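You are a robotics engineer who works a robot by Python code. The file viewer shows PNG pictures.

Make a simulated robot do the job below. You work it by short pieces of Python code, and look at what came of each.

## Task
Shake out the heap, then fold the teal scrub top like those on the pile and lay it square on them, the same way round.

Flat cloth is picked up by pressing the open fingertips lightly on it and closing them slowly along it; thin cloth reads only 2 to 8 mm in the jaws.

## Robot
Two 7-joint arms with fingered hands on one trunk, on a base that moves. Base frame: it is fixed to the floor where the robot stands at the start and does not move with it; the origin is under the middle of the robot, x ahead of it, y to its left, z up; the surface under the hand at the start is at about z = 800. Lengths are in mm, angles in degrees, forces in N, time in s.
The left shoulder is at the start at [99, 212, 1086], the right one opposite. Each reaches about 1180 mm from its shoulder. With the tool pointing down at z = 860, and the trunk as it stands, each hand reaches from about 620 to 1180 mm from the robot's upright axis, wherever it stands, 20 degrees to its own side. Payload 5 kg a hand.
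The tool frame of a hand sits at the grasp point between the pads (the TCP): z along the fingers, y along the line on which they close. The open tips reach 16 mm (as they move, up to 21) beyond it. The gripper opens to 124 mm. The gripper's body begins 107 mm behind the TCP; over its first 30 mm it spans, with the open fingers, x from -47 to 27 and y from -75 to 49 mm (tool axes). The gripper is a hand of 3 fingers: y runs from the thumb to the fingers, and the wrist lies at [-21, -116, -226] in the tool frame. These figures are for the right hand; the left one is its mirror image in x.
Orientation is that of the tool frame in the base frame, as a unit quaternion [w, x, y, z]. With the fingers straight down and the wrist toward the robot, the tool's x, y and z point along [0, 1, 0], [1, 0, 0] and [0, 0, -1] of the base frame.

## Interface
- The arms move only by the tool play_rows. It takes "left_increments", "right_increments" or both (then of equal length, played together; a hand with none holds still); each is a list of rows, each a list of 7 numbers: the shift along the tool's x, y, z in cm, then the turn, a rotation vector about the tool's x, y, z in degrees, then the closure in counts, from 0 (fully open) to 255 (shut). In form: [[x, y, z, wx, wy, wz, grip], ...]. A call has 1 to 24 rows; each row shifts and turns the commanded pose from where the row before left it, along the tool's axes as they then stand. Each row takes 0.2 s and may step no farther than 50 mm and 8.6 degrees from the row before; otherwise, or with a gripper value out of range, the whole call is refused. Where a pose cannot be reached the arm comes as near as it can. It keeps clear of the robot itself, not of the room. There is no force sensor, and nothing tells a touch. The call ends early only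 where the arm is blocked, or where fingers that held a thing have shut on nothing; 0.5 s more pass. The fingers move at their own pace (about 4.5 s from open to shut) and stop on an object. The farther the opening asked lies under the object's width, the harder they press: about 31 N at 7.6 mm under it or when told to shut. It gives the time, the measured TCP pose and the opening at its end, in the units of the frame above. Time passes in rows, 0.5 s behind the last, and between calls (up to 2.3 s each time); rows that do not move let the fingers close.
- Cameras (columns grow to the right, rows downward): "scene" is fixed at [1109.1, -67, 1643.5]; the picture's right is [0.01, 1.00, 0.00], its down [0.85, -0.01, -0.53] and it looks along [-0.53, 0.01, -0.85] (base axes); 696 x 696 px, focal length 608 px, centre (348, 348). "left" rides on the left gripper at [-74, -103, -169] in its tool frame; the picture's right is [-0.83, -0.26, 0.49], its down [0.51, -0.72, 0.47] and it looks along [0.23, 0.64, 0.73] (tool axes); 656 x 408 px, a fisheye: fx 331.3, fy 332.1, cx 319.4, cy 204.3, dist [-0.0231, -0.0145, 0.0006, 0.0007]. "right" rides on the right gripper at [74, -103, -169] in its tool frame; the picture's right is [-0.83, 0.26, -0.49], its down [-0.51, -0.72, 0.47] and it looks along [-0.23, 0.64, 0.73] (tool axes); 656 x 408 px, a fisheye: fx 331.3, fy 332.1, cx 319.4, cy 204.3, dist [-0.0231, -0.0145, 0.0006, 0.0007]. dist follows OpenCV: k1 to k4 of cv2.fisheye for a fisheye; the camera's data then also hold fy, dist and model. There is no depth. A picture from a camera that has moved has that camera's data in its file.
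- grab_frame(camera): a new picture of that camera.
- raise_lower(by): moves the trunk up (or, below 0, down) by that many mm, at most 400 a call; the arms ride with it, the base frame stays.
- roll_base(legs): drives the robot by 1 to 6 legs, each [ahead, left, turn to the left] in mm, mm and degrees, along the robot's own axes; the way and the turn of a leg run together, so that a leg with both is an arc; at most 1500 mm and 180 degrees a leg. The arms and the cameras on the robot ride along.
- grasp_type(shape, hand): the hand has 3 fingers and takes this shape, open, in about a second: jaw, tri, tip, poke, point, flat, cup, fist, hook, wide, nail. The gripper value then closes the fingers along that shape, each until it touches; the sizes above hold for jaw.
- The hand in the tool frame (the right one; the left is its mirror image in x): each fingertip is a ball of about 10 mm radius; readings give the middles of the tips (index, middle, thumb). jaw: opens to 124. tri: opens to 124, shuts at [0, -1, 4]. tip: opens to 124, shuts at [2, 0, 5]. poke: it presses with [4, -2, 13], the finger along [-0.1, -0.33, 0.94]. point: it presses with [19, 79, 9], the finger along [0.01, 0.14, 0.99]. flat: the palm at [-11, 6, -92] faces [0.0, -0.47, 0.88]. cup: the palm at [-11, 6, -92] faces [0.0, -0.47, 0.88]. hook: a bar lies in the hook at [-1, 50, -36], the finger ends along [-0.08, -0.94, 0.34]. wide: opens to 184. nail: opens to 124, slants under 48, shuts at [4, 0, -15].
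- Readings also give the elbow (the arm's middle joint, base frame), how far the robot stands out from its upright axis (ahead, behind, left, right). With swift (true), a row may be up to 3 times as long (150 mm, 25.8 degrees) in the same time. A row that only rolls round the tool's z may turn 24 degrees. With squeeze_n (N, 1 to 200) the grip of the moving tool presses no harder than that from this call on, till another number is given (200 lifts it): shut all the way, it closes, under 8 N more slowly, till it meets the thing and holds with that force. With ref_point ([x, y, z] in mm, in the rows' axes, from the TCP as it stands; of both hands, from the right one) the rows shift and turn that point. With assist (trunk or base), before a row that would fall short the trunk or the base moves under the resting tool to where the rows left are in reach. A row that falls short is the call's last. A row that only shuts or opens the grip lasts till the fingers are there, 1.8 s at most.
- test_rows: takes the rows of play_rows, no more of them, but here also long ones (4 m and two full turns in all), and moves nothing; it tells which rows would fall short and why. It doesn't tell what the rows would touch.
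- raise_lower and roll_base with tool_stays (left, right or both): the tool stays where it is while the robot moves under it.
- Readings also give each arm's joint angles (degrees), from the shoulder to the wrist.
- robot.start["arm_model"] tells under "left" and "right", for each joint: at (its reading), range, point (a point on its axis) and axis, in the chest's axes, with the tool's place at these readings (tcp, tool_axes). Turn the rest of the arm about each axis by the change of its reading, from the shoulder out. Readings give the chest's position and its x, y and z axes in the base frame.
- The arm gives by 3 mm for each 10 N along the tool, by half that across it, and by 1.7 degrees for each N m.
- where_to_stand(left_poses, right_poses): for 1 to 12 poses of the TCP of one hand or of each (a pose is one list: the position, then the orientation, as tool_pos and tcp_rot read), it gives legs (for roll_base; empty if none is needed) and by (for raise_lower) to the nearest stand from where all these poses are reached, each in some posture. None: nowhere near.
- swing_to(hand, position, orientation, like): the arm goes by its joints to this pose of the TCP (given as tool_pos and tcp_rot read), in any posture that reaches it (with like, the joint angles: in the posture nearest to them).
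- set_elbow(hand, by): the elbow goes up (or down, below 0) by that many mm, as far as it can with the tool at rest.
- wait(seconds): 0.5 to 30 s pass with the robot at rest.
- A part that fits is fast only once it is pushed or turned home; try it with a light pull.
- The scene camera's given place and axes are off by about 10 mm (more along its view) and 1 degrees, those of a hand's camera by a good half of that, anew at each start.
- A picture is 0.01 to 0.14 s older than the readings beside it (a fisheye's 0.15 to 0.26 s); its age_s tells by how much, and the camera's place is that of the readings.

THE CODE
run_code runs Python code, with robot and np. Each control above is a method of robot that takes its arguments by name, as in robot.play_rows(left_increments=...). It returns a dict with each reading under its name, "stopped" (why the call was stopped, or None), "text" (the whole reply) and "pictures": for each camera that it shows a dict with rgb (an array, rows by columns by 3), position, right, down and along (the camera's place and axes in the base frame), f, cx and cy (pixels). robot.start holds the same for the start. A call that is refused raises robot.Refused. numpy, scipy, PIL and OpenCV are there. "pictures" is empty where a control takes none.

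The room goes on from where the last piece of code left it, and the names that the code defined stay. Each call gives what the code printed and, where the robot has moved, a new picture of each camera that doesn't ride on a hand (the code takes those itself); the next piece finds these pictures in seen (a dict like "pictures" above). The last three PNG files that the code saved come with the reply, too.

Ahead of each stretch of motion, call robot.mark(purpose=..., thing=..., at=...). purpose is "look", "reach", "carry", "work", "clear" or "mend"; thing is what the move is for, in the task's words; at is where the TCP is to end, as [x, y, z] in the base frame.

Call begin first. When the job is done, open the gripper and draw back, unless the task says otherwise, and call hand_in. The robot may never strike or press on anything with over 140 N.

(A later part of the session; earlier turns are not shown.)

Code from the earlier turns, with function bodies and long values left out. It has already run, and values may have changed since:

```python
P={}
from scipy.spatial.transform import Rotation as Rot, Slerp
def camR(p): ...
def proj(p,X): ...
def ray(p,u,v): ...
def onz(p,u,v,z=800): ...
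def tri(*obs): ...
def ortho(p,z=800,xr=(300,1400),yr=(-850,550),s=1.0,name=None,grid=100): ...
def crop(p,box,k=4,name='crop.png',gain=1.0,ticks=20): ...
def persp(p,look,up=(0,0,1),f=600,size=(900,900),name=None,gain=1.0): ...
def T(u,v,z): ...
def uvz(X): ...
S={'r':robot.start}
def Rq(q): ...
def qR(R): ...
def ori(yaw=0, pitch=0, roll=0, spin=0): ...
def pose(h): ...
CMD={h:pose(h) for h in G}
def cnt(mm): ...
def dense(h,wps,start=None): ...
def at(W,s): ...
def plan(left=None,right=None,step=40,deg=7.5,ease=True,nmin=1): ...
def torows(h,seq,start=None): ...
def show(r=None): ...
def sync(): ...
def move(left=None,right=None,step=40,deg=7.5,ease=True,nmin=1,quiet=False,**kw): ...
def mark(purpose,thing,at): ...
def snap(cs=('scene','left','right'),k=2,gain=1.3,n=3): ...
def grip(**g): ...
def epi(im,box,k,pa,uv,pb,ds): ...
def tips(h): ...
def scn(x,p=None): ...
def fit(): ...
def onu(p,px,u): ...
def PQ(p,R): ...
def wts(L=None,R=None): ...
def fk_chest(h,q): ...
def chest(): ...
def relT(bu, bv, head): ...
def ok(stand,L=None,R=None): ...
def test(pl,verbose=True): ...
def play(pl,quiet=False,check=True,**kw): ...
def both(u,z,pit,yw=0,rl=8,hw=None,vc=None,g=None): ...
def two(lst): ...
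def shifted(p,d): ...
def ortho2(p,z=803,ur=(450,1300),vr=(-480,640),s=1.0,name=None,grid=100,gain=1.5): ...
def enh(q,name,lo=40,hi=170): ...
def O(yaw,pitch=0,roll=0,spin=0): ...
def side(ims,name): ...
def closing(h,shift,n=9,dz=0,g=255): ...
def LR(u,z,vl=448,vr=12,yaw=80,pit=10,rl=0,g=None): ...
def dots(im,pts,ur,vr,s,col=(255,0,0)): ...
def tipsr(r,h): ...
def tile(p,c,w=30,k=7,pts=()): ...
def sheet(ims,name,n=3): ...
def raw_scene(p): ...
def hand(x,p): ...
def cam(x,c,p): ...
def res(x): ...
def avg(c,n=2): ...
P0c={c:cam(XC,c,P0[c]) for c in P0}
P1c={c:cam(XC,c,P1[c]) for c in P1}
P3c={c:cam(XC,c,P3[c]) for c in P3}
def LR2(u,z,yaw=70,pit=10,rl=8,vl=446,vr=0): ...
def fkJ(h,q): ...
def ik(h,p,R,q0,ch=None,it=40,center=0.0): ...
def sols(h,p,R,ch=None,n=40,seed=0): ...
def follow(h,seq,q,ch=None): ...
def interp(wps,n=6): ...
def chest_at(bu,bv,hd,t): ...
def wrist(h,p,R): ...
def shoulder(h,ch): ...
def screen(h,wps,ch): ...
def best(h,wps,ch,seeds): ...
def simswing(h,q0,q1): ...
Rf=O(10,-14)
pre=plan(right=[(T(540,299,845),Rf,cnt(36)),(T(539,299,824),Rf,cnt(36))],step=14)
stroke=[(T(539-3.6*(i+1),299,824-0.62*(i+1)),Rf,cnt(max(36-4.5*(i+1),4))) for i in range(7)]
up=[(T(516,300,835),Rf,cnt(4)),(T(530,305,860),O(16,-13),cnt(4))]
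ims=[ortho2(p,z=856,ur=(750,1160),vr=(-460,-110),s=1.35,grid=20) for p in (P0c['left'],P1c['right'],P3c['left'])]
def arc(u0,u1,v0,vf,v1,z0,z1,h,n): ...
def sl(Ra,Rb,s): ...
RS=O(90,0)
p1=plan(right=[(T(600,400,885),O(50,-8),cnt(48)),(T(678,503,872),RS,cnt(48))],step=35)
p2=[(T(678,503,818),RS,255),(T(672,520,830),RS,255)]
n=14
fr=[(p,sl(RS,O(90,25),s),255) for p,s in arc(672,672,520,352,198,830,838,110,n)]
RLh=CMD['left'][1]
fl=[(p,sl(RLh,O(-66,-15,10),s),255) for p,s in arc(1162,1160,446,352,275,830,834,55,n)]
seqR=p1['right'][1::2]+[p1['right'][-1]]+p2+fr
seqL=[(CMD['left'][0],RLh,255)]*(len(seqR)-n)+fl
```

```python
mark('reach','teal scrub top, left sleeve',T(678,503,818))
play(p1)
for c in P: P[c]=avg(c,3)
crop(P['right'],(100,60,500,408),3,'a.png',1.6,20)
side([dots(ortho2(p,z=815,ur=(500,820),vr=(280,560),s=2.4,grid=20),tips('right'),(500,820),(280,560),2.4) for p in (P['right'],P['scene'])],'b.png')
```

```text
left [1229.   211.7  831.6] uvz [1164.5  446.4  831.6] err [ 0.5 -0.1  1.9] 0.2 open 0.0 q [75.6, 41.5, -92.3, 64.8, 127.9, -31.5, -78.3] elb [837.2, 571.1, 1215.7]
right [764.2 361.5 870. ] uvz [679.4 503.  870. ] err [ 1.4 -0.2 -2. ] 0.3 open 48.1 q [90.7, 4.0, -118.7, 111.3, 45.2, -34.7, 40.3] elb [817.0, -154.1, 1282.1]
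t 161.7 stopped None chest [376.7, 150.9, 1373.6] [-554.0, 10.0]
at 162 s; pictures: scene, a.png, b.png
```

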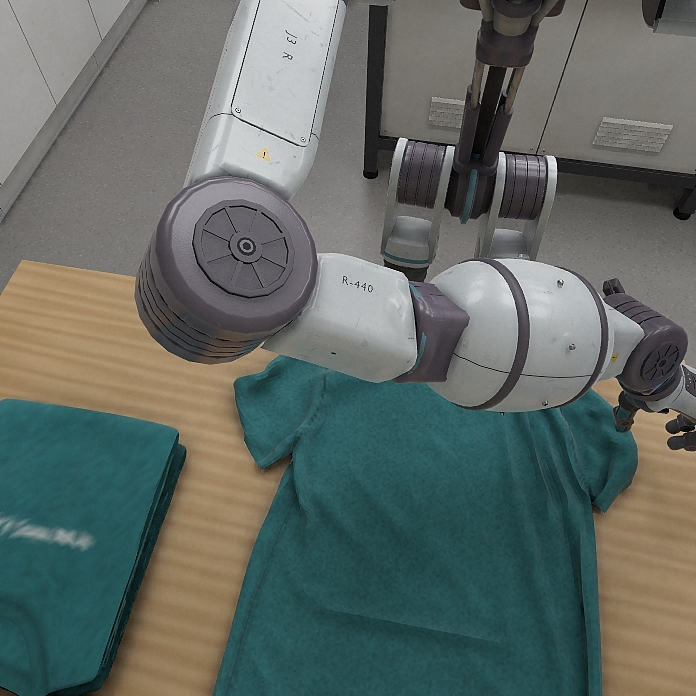

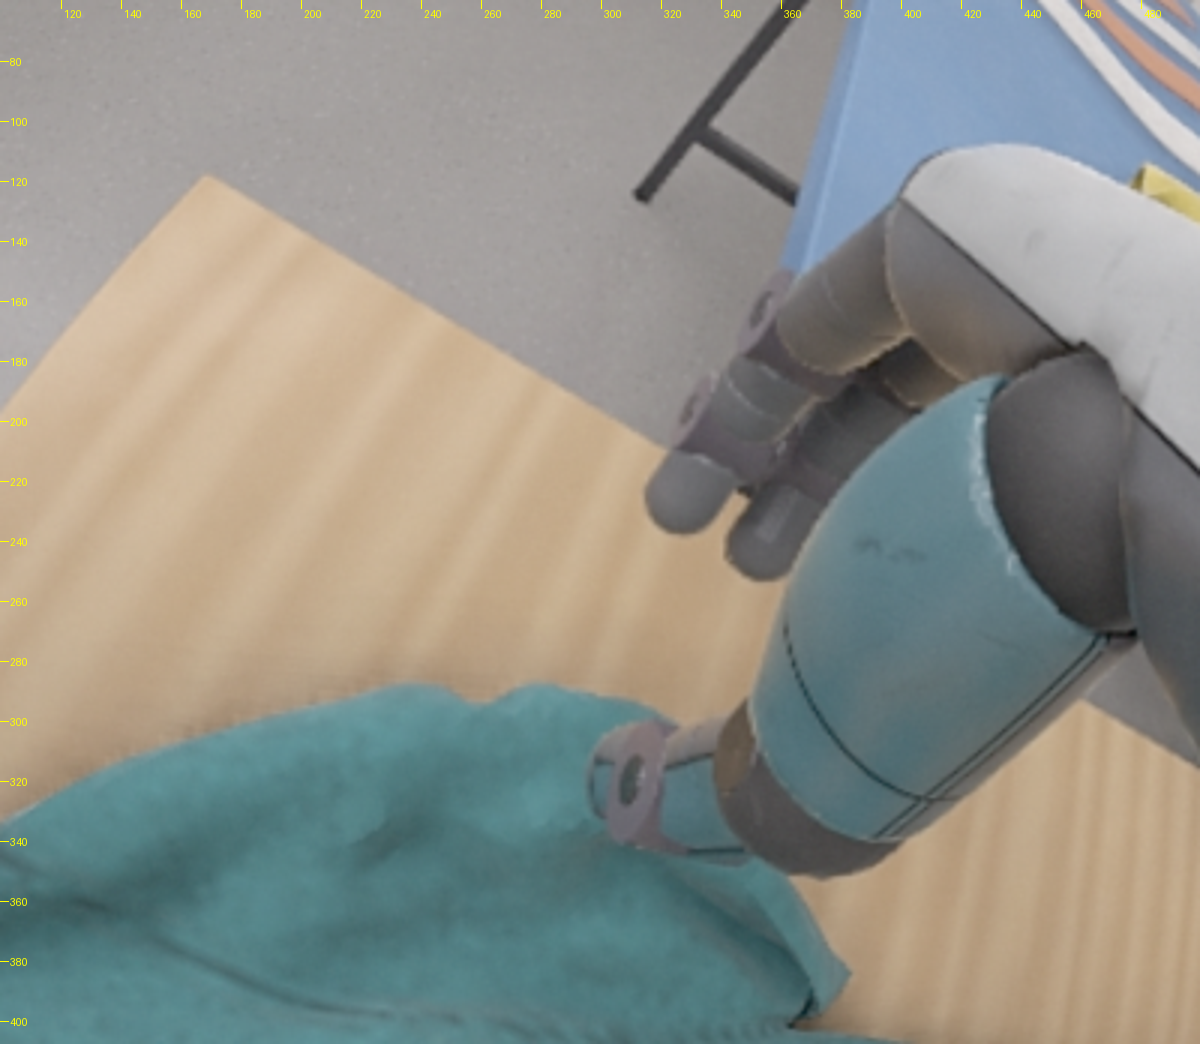

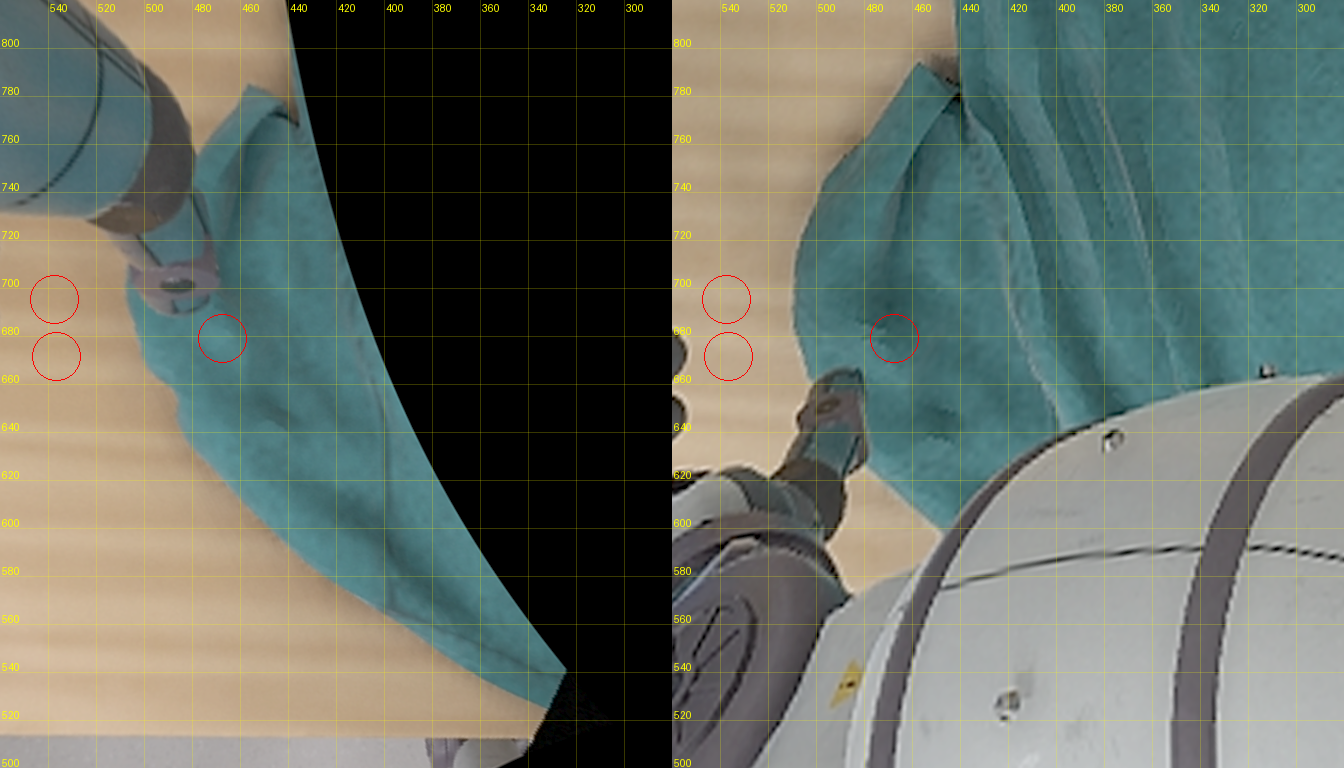

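```python
move(right=[(T(680,499,845),RS),(T(680,498,818.5),RS)],step=[26,15])
mark('work','teal scrub top, pinch the left sleeve',T(680,490,818))
play({'right':closing('right',T(0,-8,0),11,-0.5)})
move(right=[(T(676,500,836),RS),(T(668,516,838),RS)],step=14)
print(S['r']['right_fingertips'])
for c in P: P[c]=avg(c,2)
crop(P['right'],(100,60,500,408),3,'a.png',1.6,20)
ortho2(P['scene'],z=808,ur=(450,1120),vr=(-200,620),s=1.6,name='c.png',grid=50)
```

```text
left [1228.5  211.7  831.4] uvz [1164.   446.3  831.4] err [ 0.  -0.1  1.7] 0.2 open 0.0 q [75.5, 41.4, -92.3, 64.7, 128.0, -31.5, -78.4] elb [836.1, 570.9, 1216.0]
right [764.5 356.  818.9] uvz [680.8 497.7 818.9] err [ 0.7 -0.4  0.4] 0.3 open 48.5 q [84.0, 5.3, -118.6, 107.4, 42.7, -34.7, 35.8] elb [801.0, -162.1, 1227.8]
t 163.0 stopped None chest [376.0, 150.9, 1373.7] [-554.0, 10.0]
left [1228.7  211.6  831.7] uvz [1164.2  446.2  831.7] err [ 0.2 -0.2  2. ] 0.2 open 0.0 q [75.6, 41.4, -92.3, 64.8, 128.0, -31.5, -78.3] elb [836.9, 571.0, 1216.0]
right [763.3 348.8 818.6] uvz [681.  490.4 818.6] err [1.1 0.2 0.6] 0.3 open 0.0 q [83.9, 6.3, -118.6, 108.2, 42.1, -34.6, 35.7] elb [799.1, -170.0, 1226.8]
t 168.2 stopped None chest [376.2, 150.9, 1373.7] [-554.0, 10.0]
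left [1228.9  211.3  831.9] uvz [1164.5  446.   831.9] err [ 0.4 -0.5  2.2] 0.2 open 0.0 q [75.6, 41.5, -92.3, 64.8, 128.0, -31.5, -78.3] elb [836.9, 571.0, 1216.0]
right [756.9 375.9 836.5] uvz [669.5 515.8 836.5] err [ 1.4 -0.5 -1.5] 0.3 open 0.0 q [84.0, 3.6, -116.8, 108.2, 43.2, -37.2, 36.7] elb [805.0, -149.3, 1228.9]
t 169.5 stopped None chest [376.5, 150.5, 1373.6] [-554.0, 10.0]
[[9.4, 4.1, 4.8], [-14.2, 2.7, 3.0], [0.1, -15.0, 3.0]]
at 170 s; pictures: scene, a.png, c.png
```

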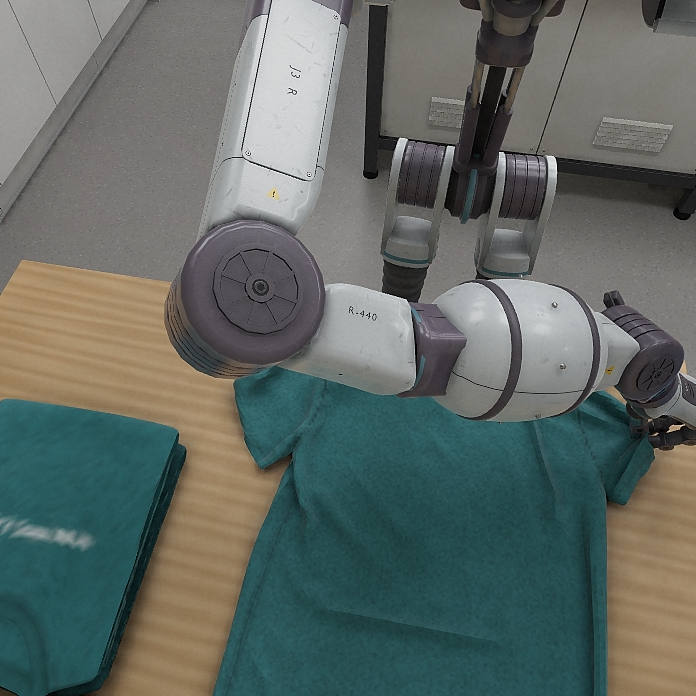

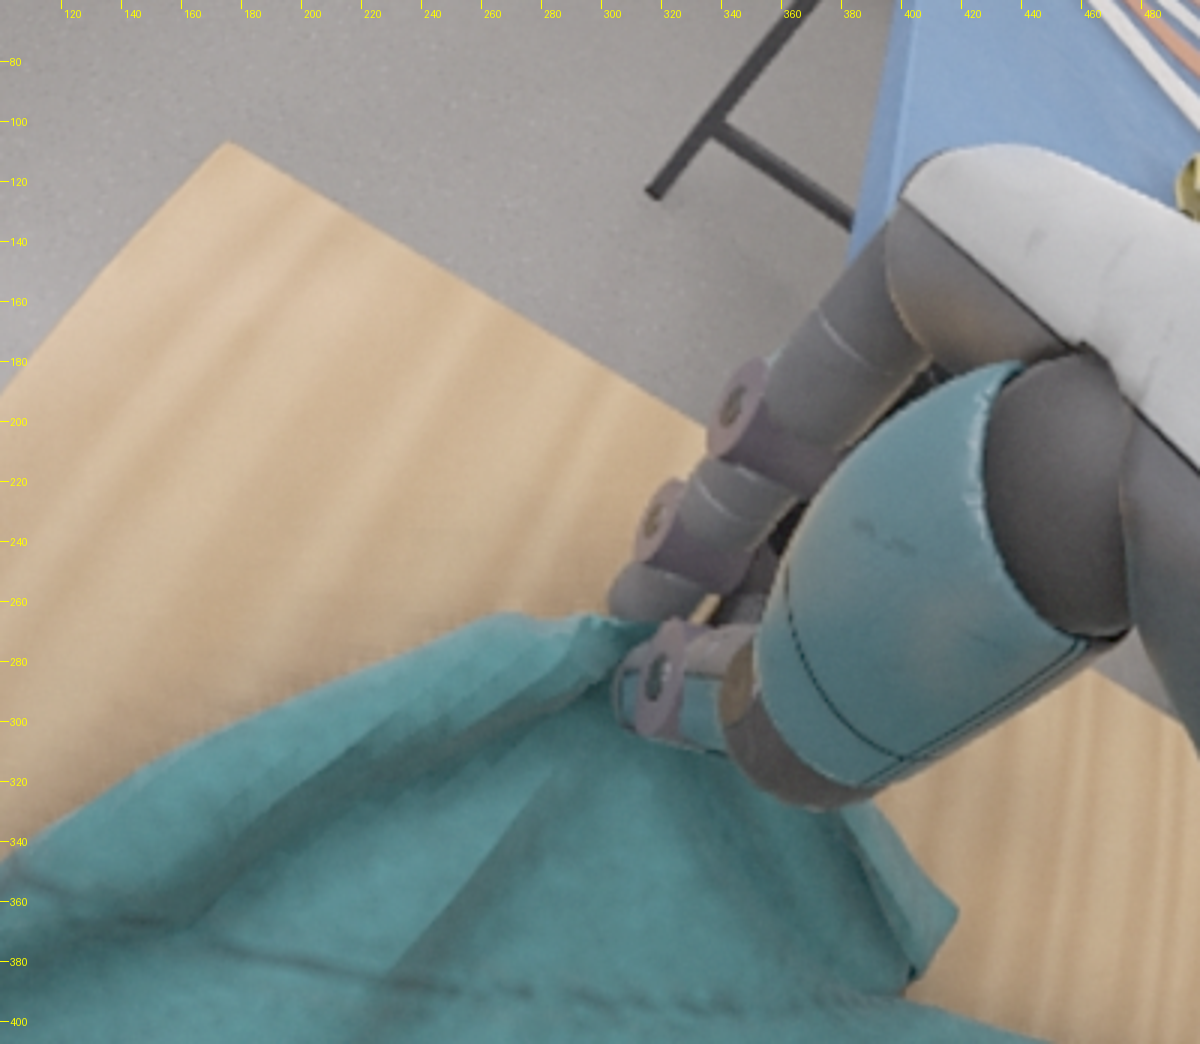

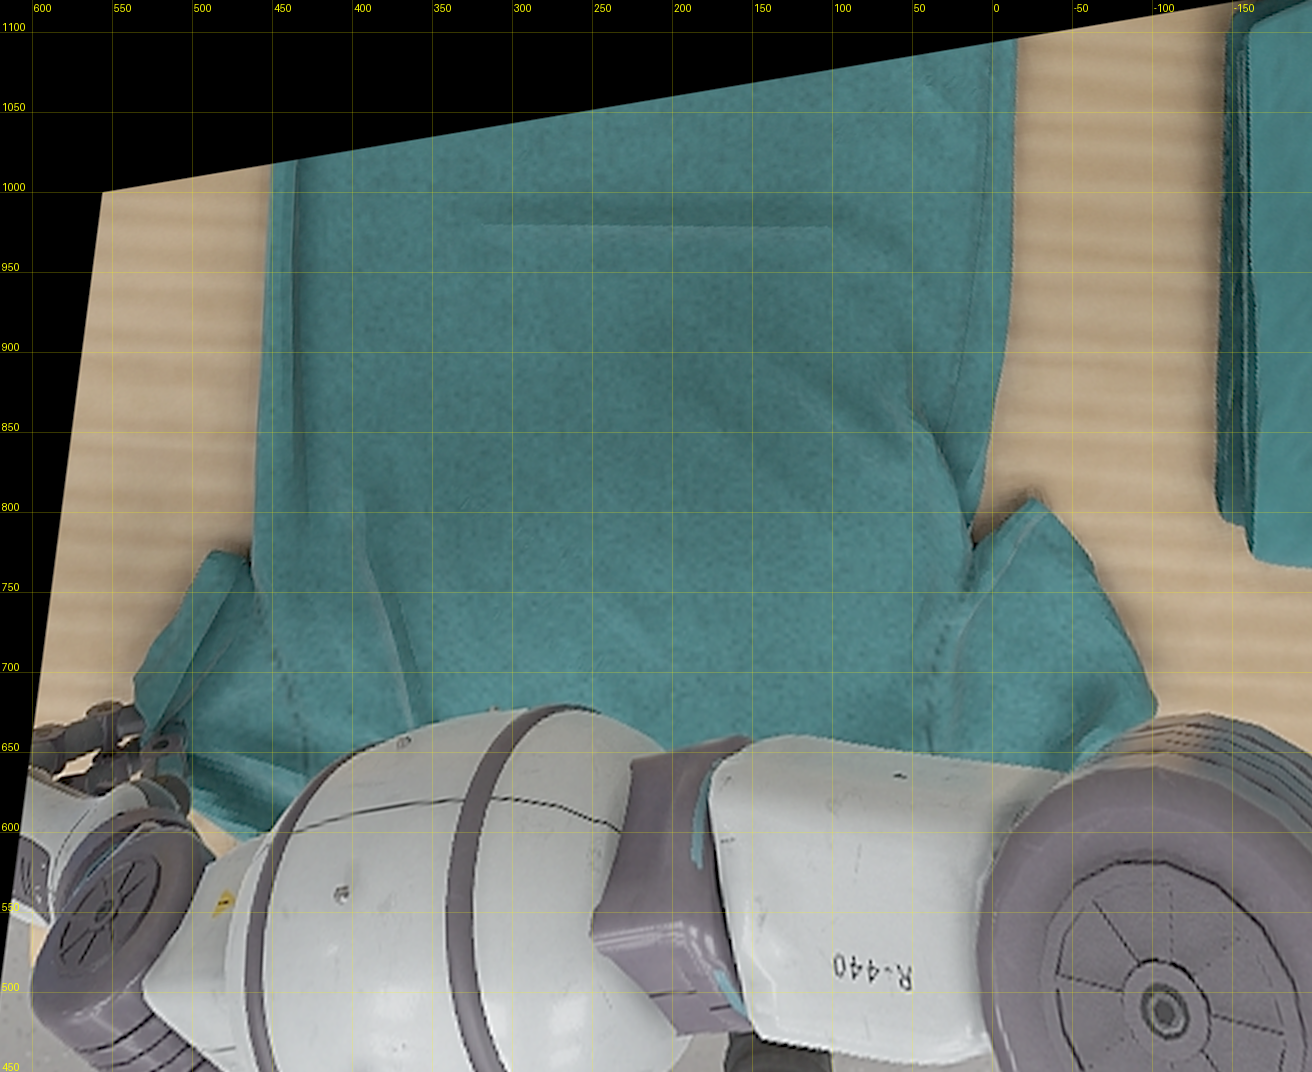

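```python
show()
p=avg('scene',3)
from PIL import Image
Image.fromarray(p['rgb'].astype(np.uint8)).save('s.png')
```

```text
left [1228.9  211.3  831.9] uvz [1164.5  446.   831.9] err [ 0.4 -0.5  2.2] 0.2 open 0.0 q [75.6, 41.5, -92.3, 64.8, 128.0, -31.5, -78.3] elb [836.9, 571.0, 1216.0]
right [756.9 375.9 836.5] uvz [669.5 515.8 836.5] err [ 1.4 -0.5 -1.5] 0.3 open 0.0 q [84.0, 3.6, -116.8, 108.2, 43.2, -37.2, 36.7] elb [805.0, -149.3, 1228.9]
t 169.5 stopped None chest [376.5, 150.5, 1373.6] [-554.0, 10.0]
at 170 s; pictures: s.png
```

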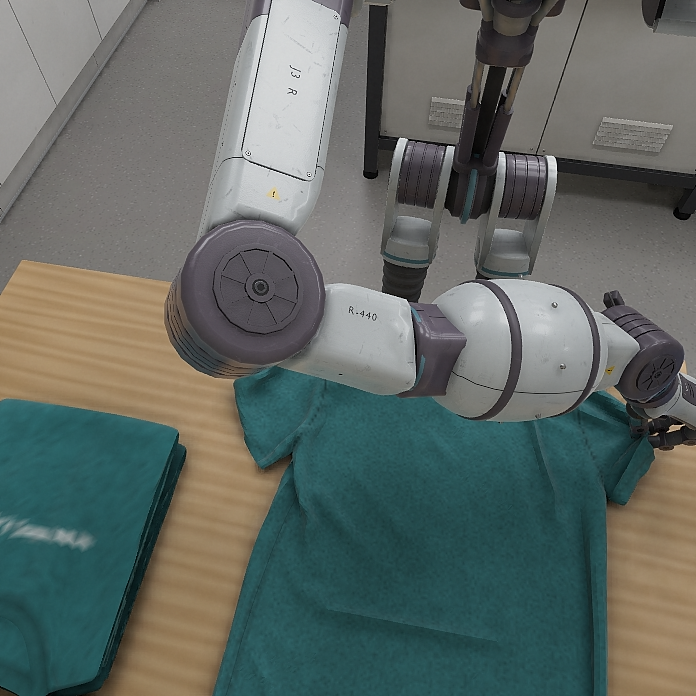

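```python
pl_=avg('left',2); pr_=avg('right',2)
crop(pl_,(0,0,656,408),1.5,'l.png',1.3,0); crop(pr_,(0,0,656,408),1.5,'r.png',1.3,0)
ortho2(p,803,(450,1200),(-480,640),1.0,'o.png')
print(uvz(tips('left')[0]),[uvz(t) for t in tips('right')])
```

```text
[1158.4  440.9  825.7] [array([660.1, 519.8, 831.7]), array([683.7, 518.4, 833.4]), array([669.3, 500.7, 833.6])]
at 170 s; pictures: l.png, r.png, o.png
```

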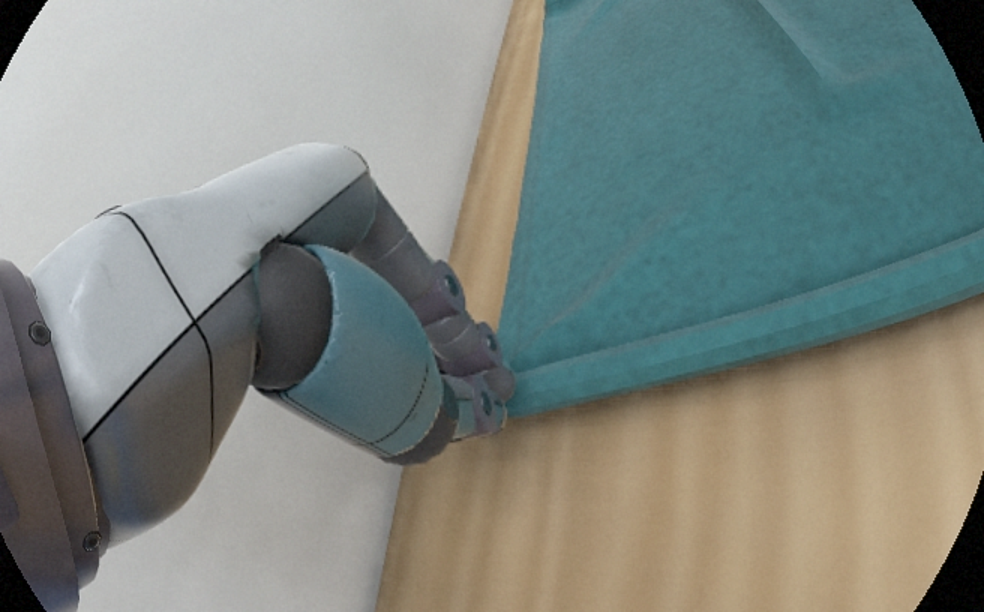

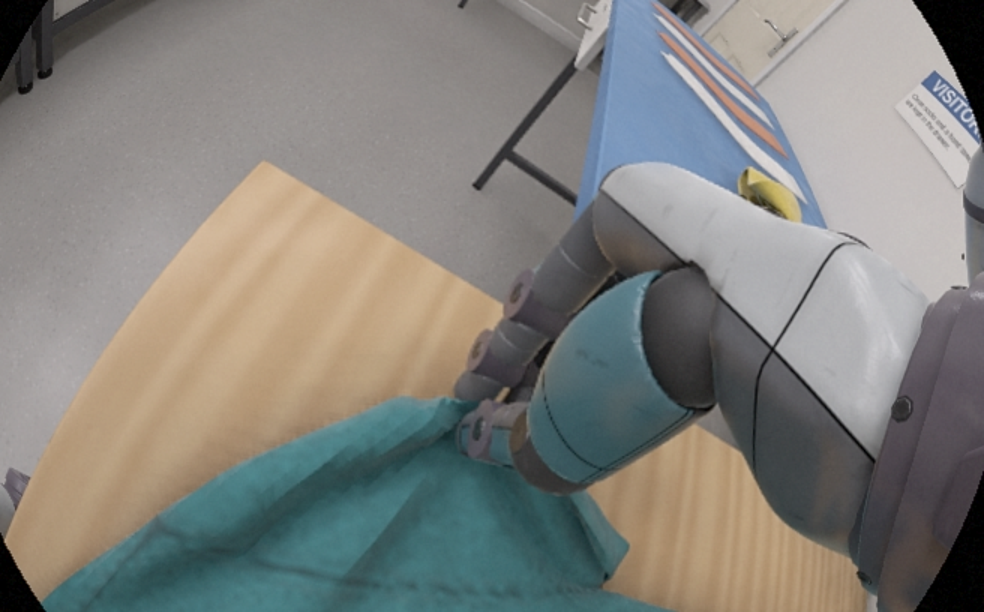

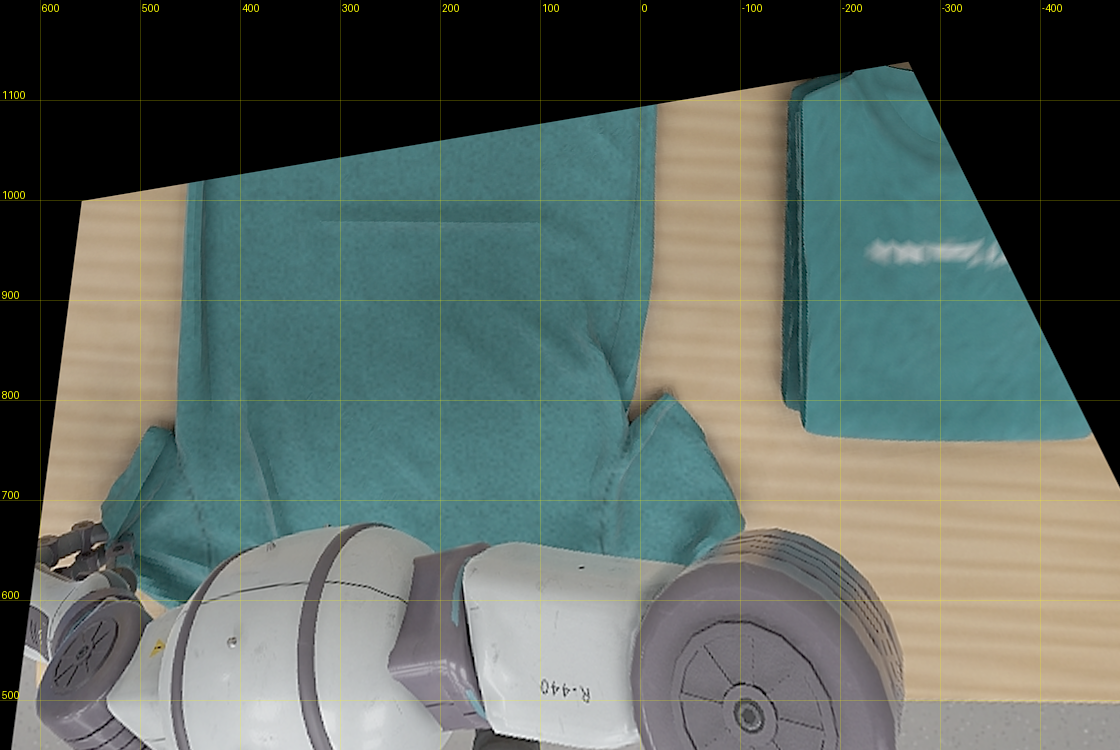

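```python
n=14
fr=[(p_,sl(RS,O(90,25),s),255) for p_,s in arc(668,670,516,352,198,838,838,105,n)]
fl=[(p_,sl(CMD['left'][1],O(-66,-15,10),s),255) for p_,s in arc(1163,1162,446,352,272,831,834,55,n)]
print(test({'right':fr,'left':fl}))
mark('work','teal scrub top: fold left side and sleeve in',fr[-1][0])
play({'right':fr[:10],'left':fl[:10]})
p=avg('scene',2); pl_=avg('left',2); pr_=avg('right',2)
crop(pl_,(0,0,656,408),1.5,'l.png',1.3,0); crop(pr_,(0,0,656,408),1.5,'r.png',1.3,0)
ortho2(p,803,(450,1200),(-480,640),1.0,'o.png')
```

```text
every row is in reach
True
left [1198.7   64.2  874.4] uvz [1163.4  295.8  874.4] err [ 1.1 -0.1  2.1] 0.5 open 0.0 q [97.3, 23.8, -122.1, 69.8, 105.1, -28.6, -28.2] elb [909.0, 429.1, 1338.0]
right [704.8 108.1 911.7] uvz [670.4 242.9 911.7] err [ 0.7 -0.9 -0.9] 0.6 open 0.0 q [90.1, 48.5, -125.9, 132.5, 31.3, -10.3, 24.8] elb [613.0, -458.0, 1297.2]
t 173.1 stopped None chest [376.3, 151.3, 1374.0] [-554.0, 10.0]
at 173 s; pictures: scene, l.png, r.png, o.png
```

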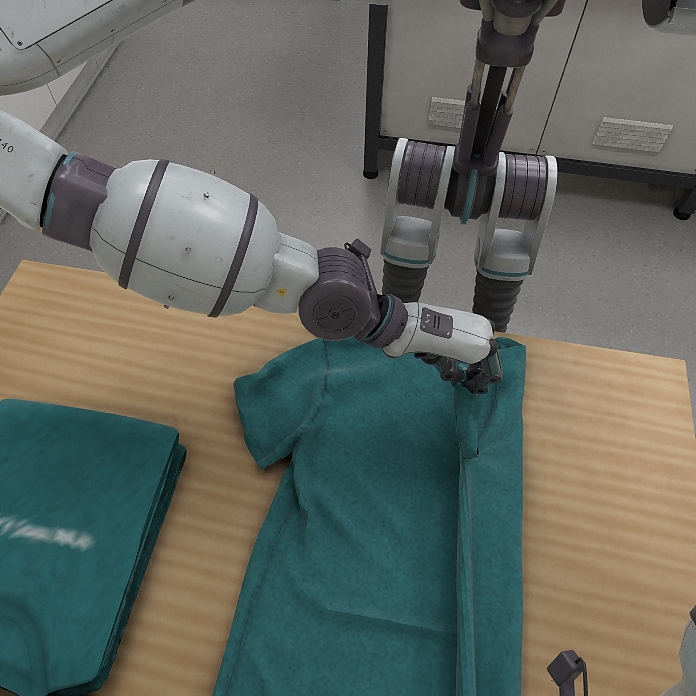

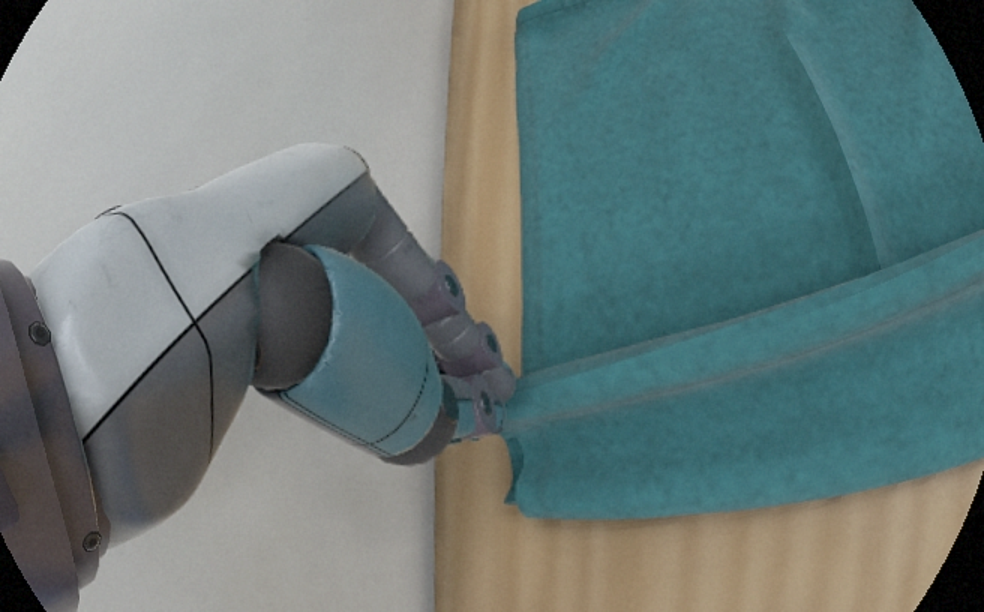

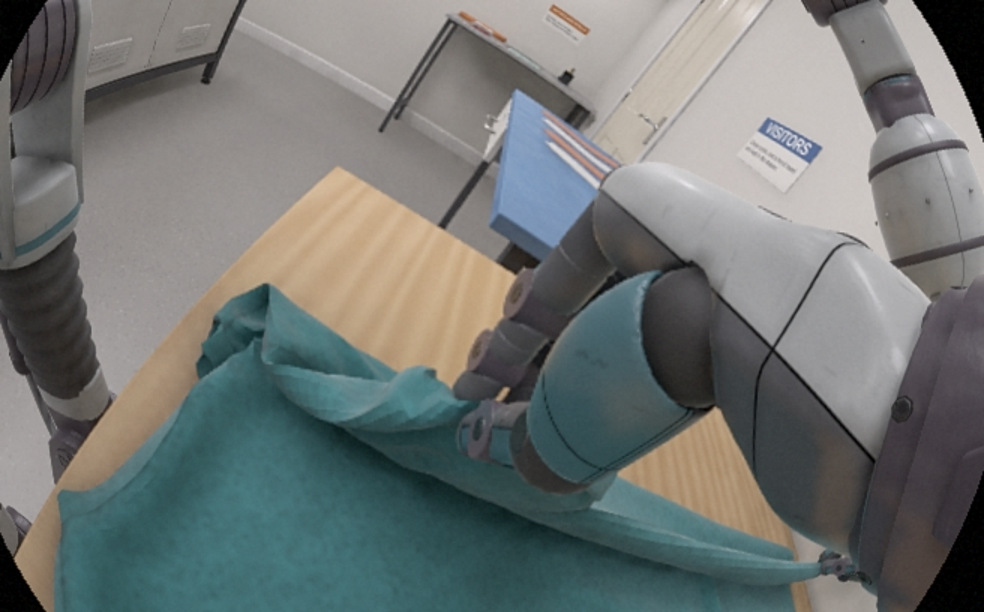

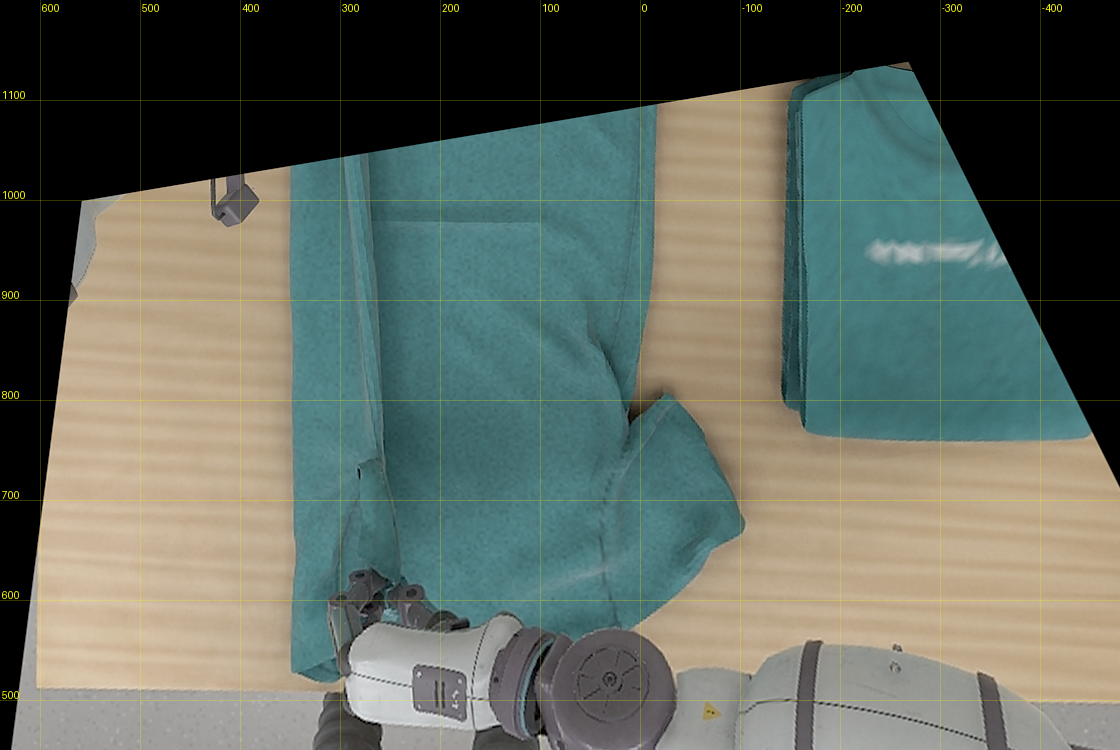

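```python
fr2=[(p_,sl(RS,O(90,25),s),255) for p_,s in arc(668,670,516,352,192,838,838,105,n)][10:]
fl2=[(p_,R_,255) for (p_,s),(_,R_,_) in zip(arc(1163,1162,446,352,268,831,834,55,n)[10:],fl[10:])]
play({'right':fr2,'left':fl2})
p=avg('scene',2); pl_=avg('left',2); pr_=avg('right',2)
crop(pl_,(0,0,656,408),1.5,'l.png',1.3,0); crop(pr_,(0,0,656,408),1.5,'r.png',1.3,0)
ortho2(p,812,(450,1200),(-480,640),1.0,'o.png')
```

```text
left [1193.4   35.7  836. ] uvz [1163.7  266.8  836. ] err [ 1.5 -1.5  2. ] 0.3 open 0.0 q [95.3, 16.2, -124.8, 62.6, 104.1, -32.6, -24.1] elb [914.0, 366.9, 1318.1]
right [695.   57.3 836.7] uvz [670.6 191.2 836.7] err [ 0.5 -0.9 -1.3] 0.5 open 0.0 q [83.0, 53.2, -129.3, 123.0, 26.9, 6.4, 18.8] elb [567.8, -477.0, 1263.0]
t 175.0 stopped None chest [376.2, 150.7, 1373.8] [-554.0, 10.0]
at 175 s; pictures: scene, l.png, r.png, o.png
```

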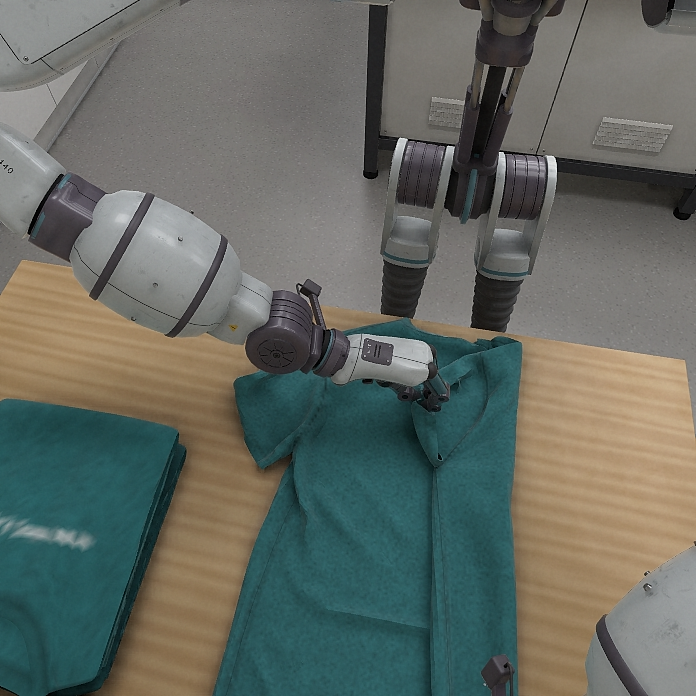

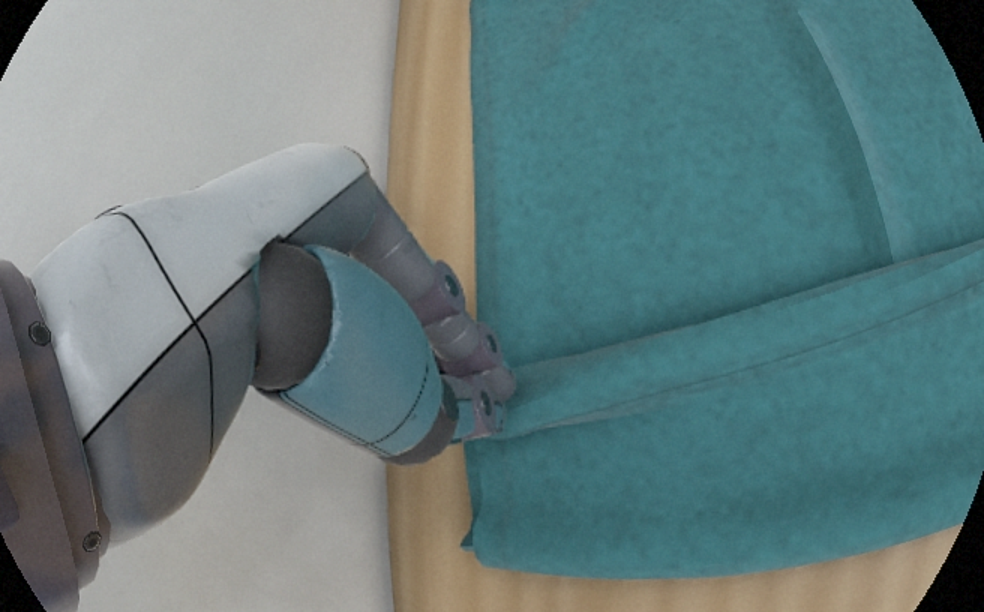

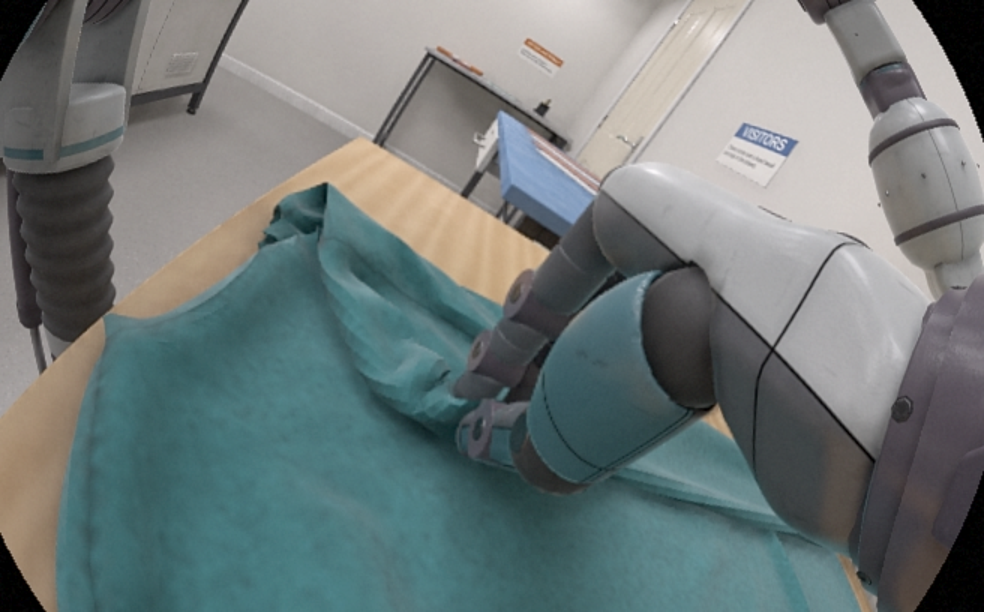

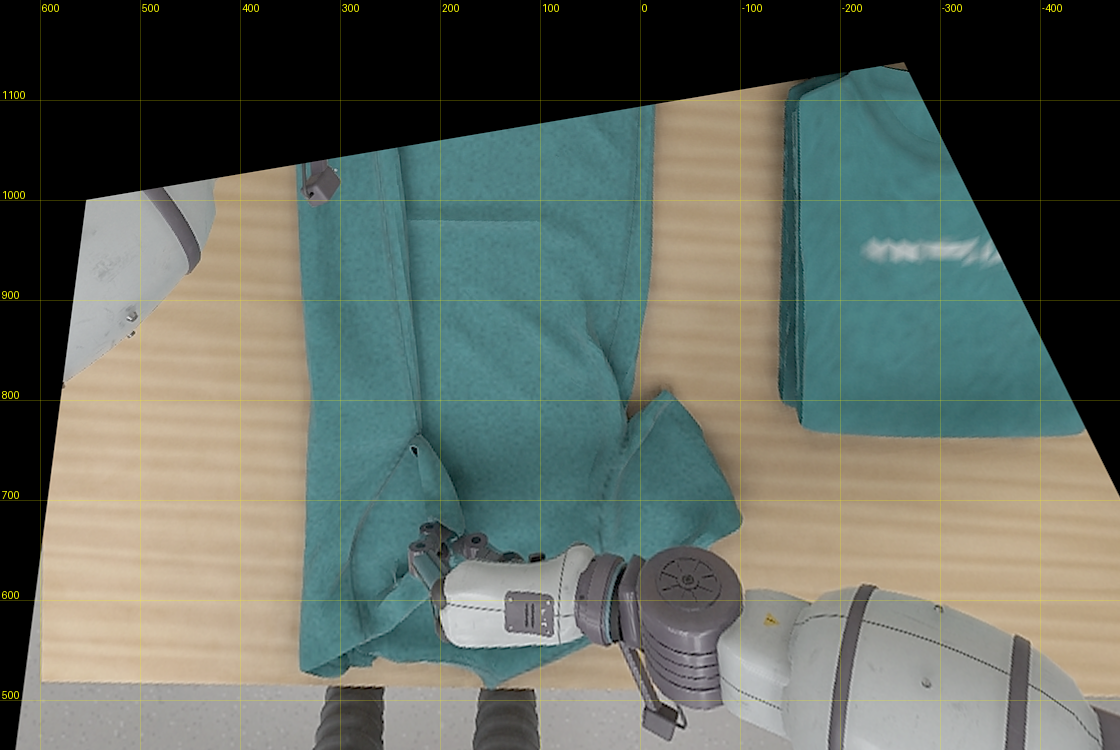

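```python
a=ortho2(pl_,812,(850,1260),(-60,480),1.5,None,50)
b=ortho2(pr_,815,(480,890),(-60,480),1.5,None,50)
side([a,b],'o2.png')
crop(p,(380,300,560,520),5,'c.png',1.4)
```

```text
at 175 s; pictures: o2.png, c.png
```

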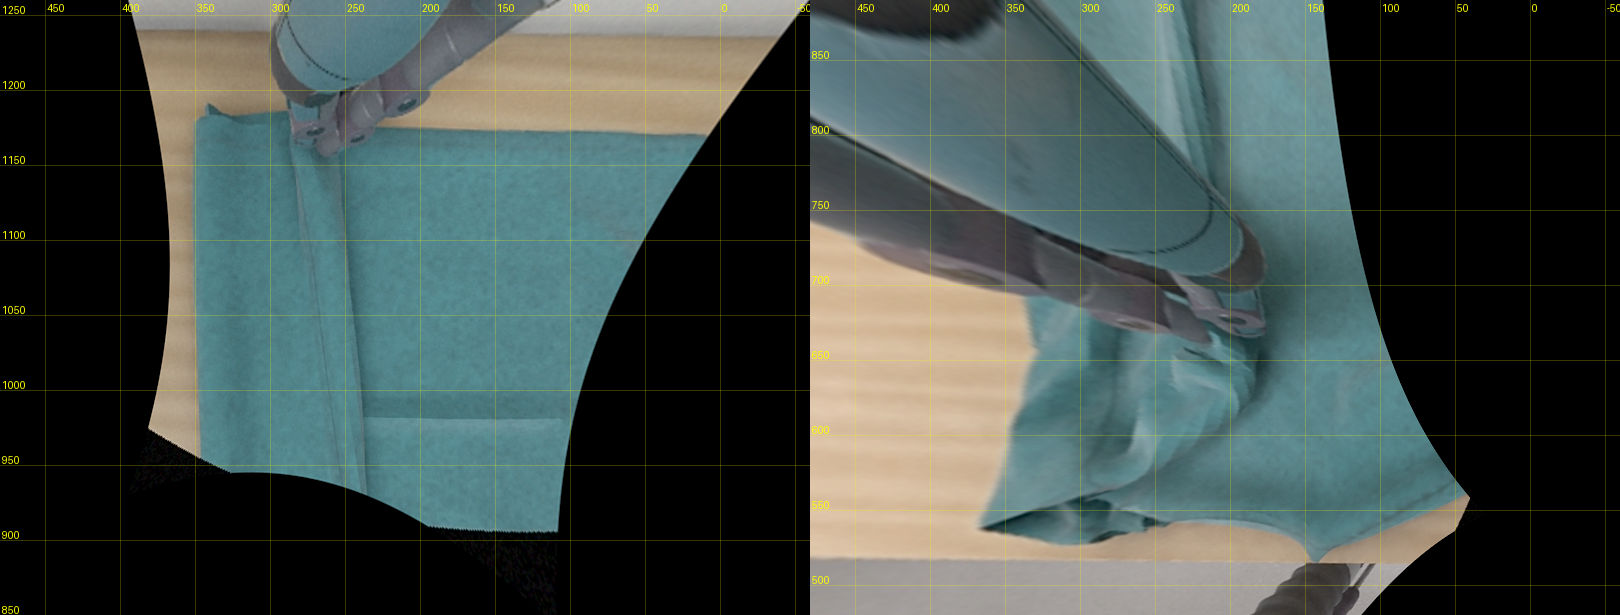

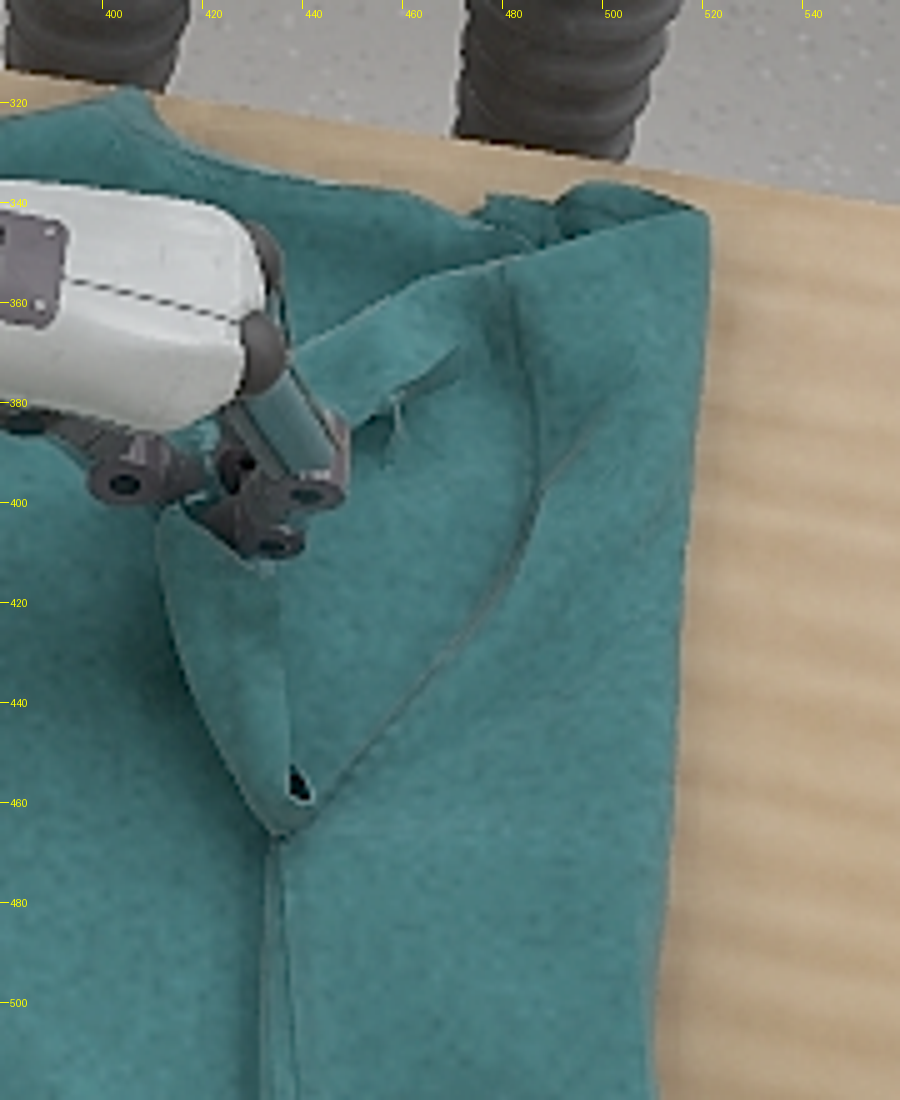

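```python
mark('work','teal scrub top: straighten the left fold',T(670,220,838))
move(right=[(T(670,207,844),O(90,25),255),(T(670,221,838),O(90,25),255)],nmin=4)
p=avg('scene',2)
ortho2(p,812,(450,1200),(-480,640),1.0,'o.png')
```

```text
left [1193.5   36.   836. ] uvz [1163.8  267.1  836. ] err [ 1.6 -1.2  2. ] 0.3 open 0.0 q [95.3, 16.2, -124.8, 62.6, 104.1, -32.6, -24.1] elb [914.1, 367.1, 1319.1]
right [701.2  86.1 836.4] uvz [671.1 220.7 836.4] err [ 1.  -0.6 -1.6] 0.5 open 0.0 q [79.5, 50.9, -124.9, 122.9, 27.7, 2.9, 18.8] elb [579.1, -465.0, 1242.0]
t 176.3 stopped None chest [376.1, 150.8, 1373.8] [-554.0, 10.0]
at 176 s; pictures: scene, o.png
```

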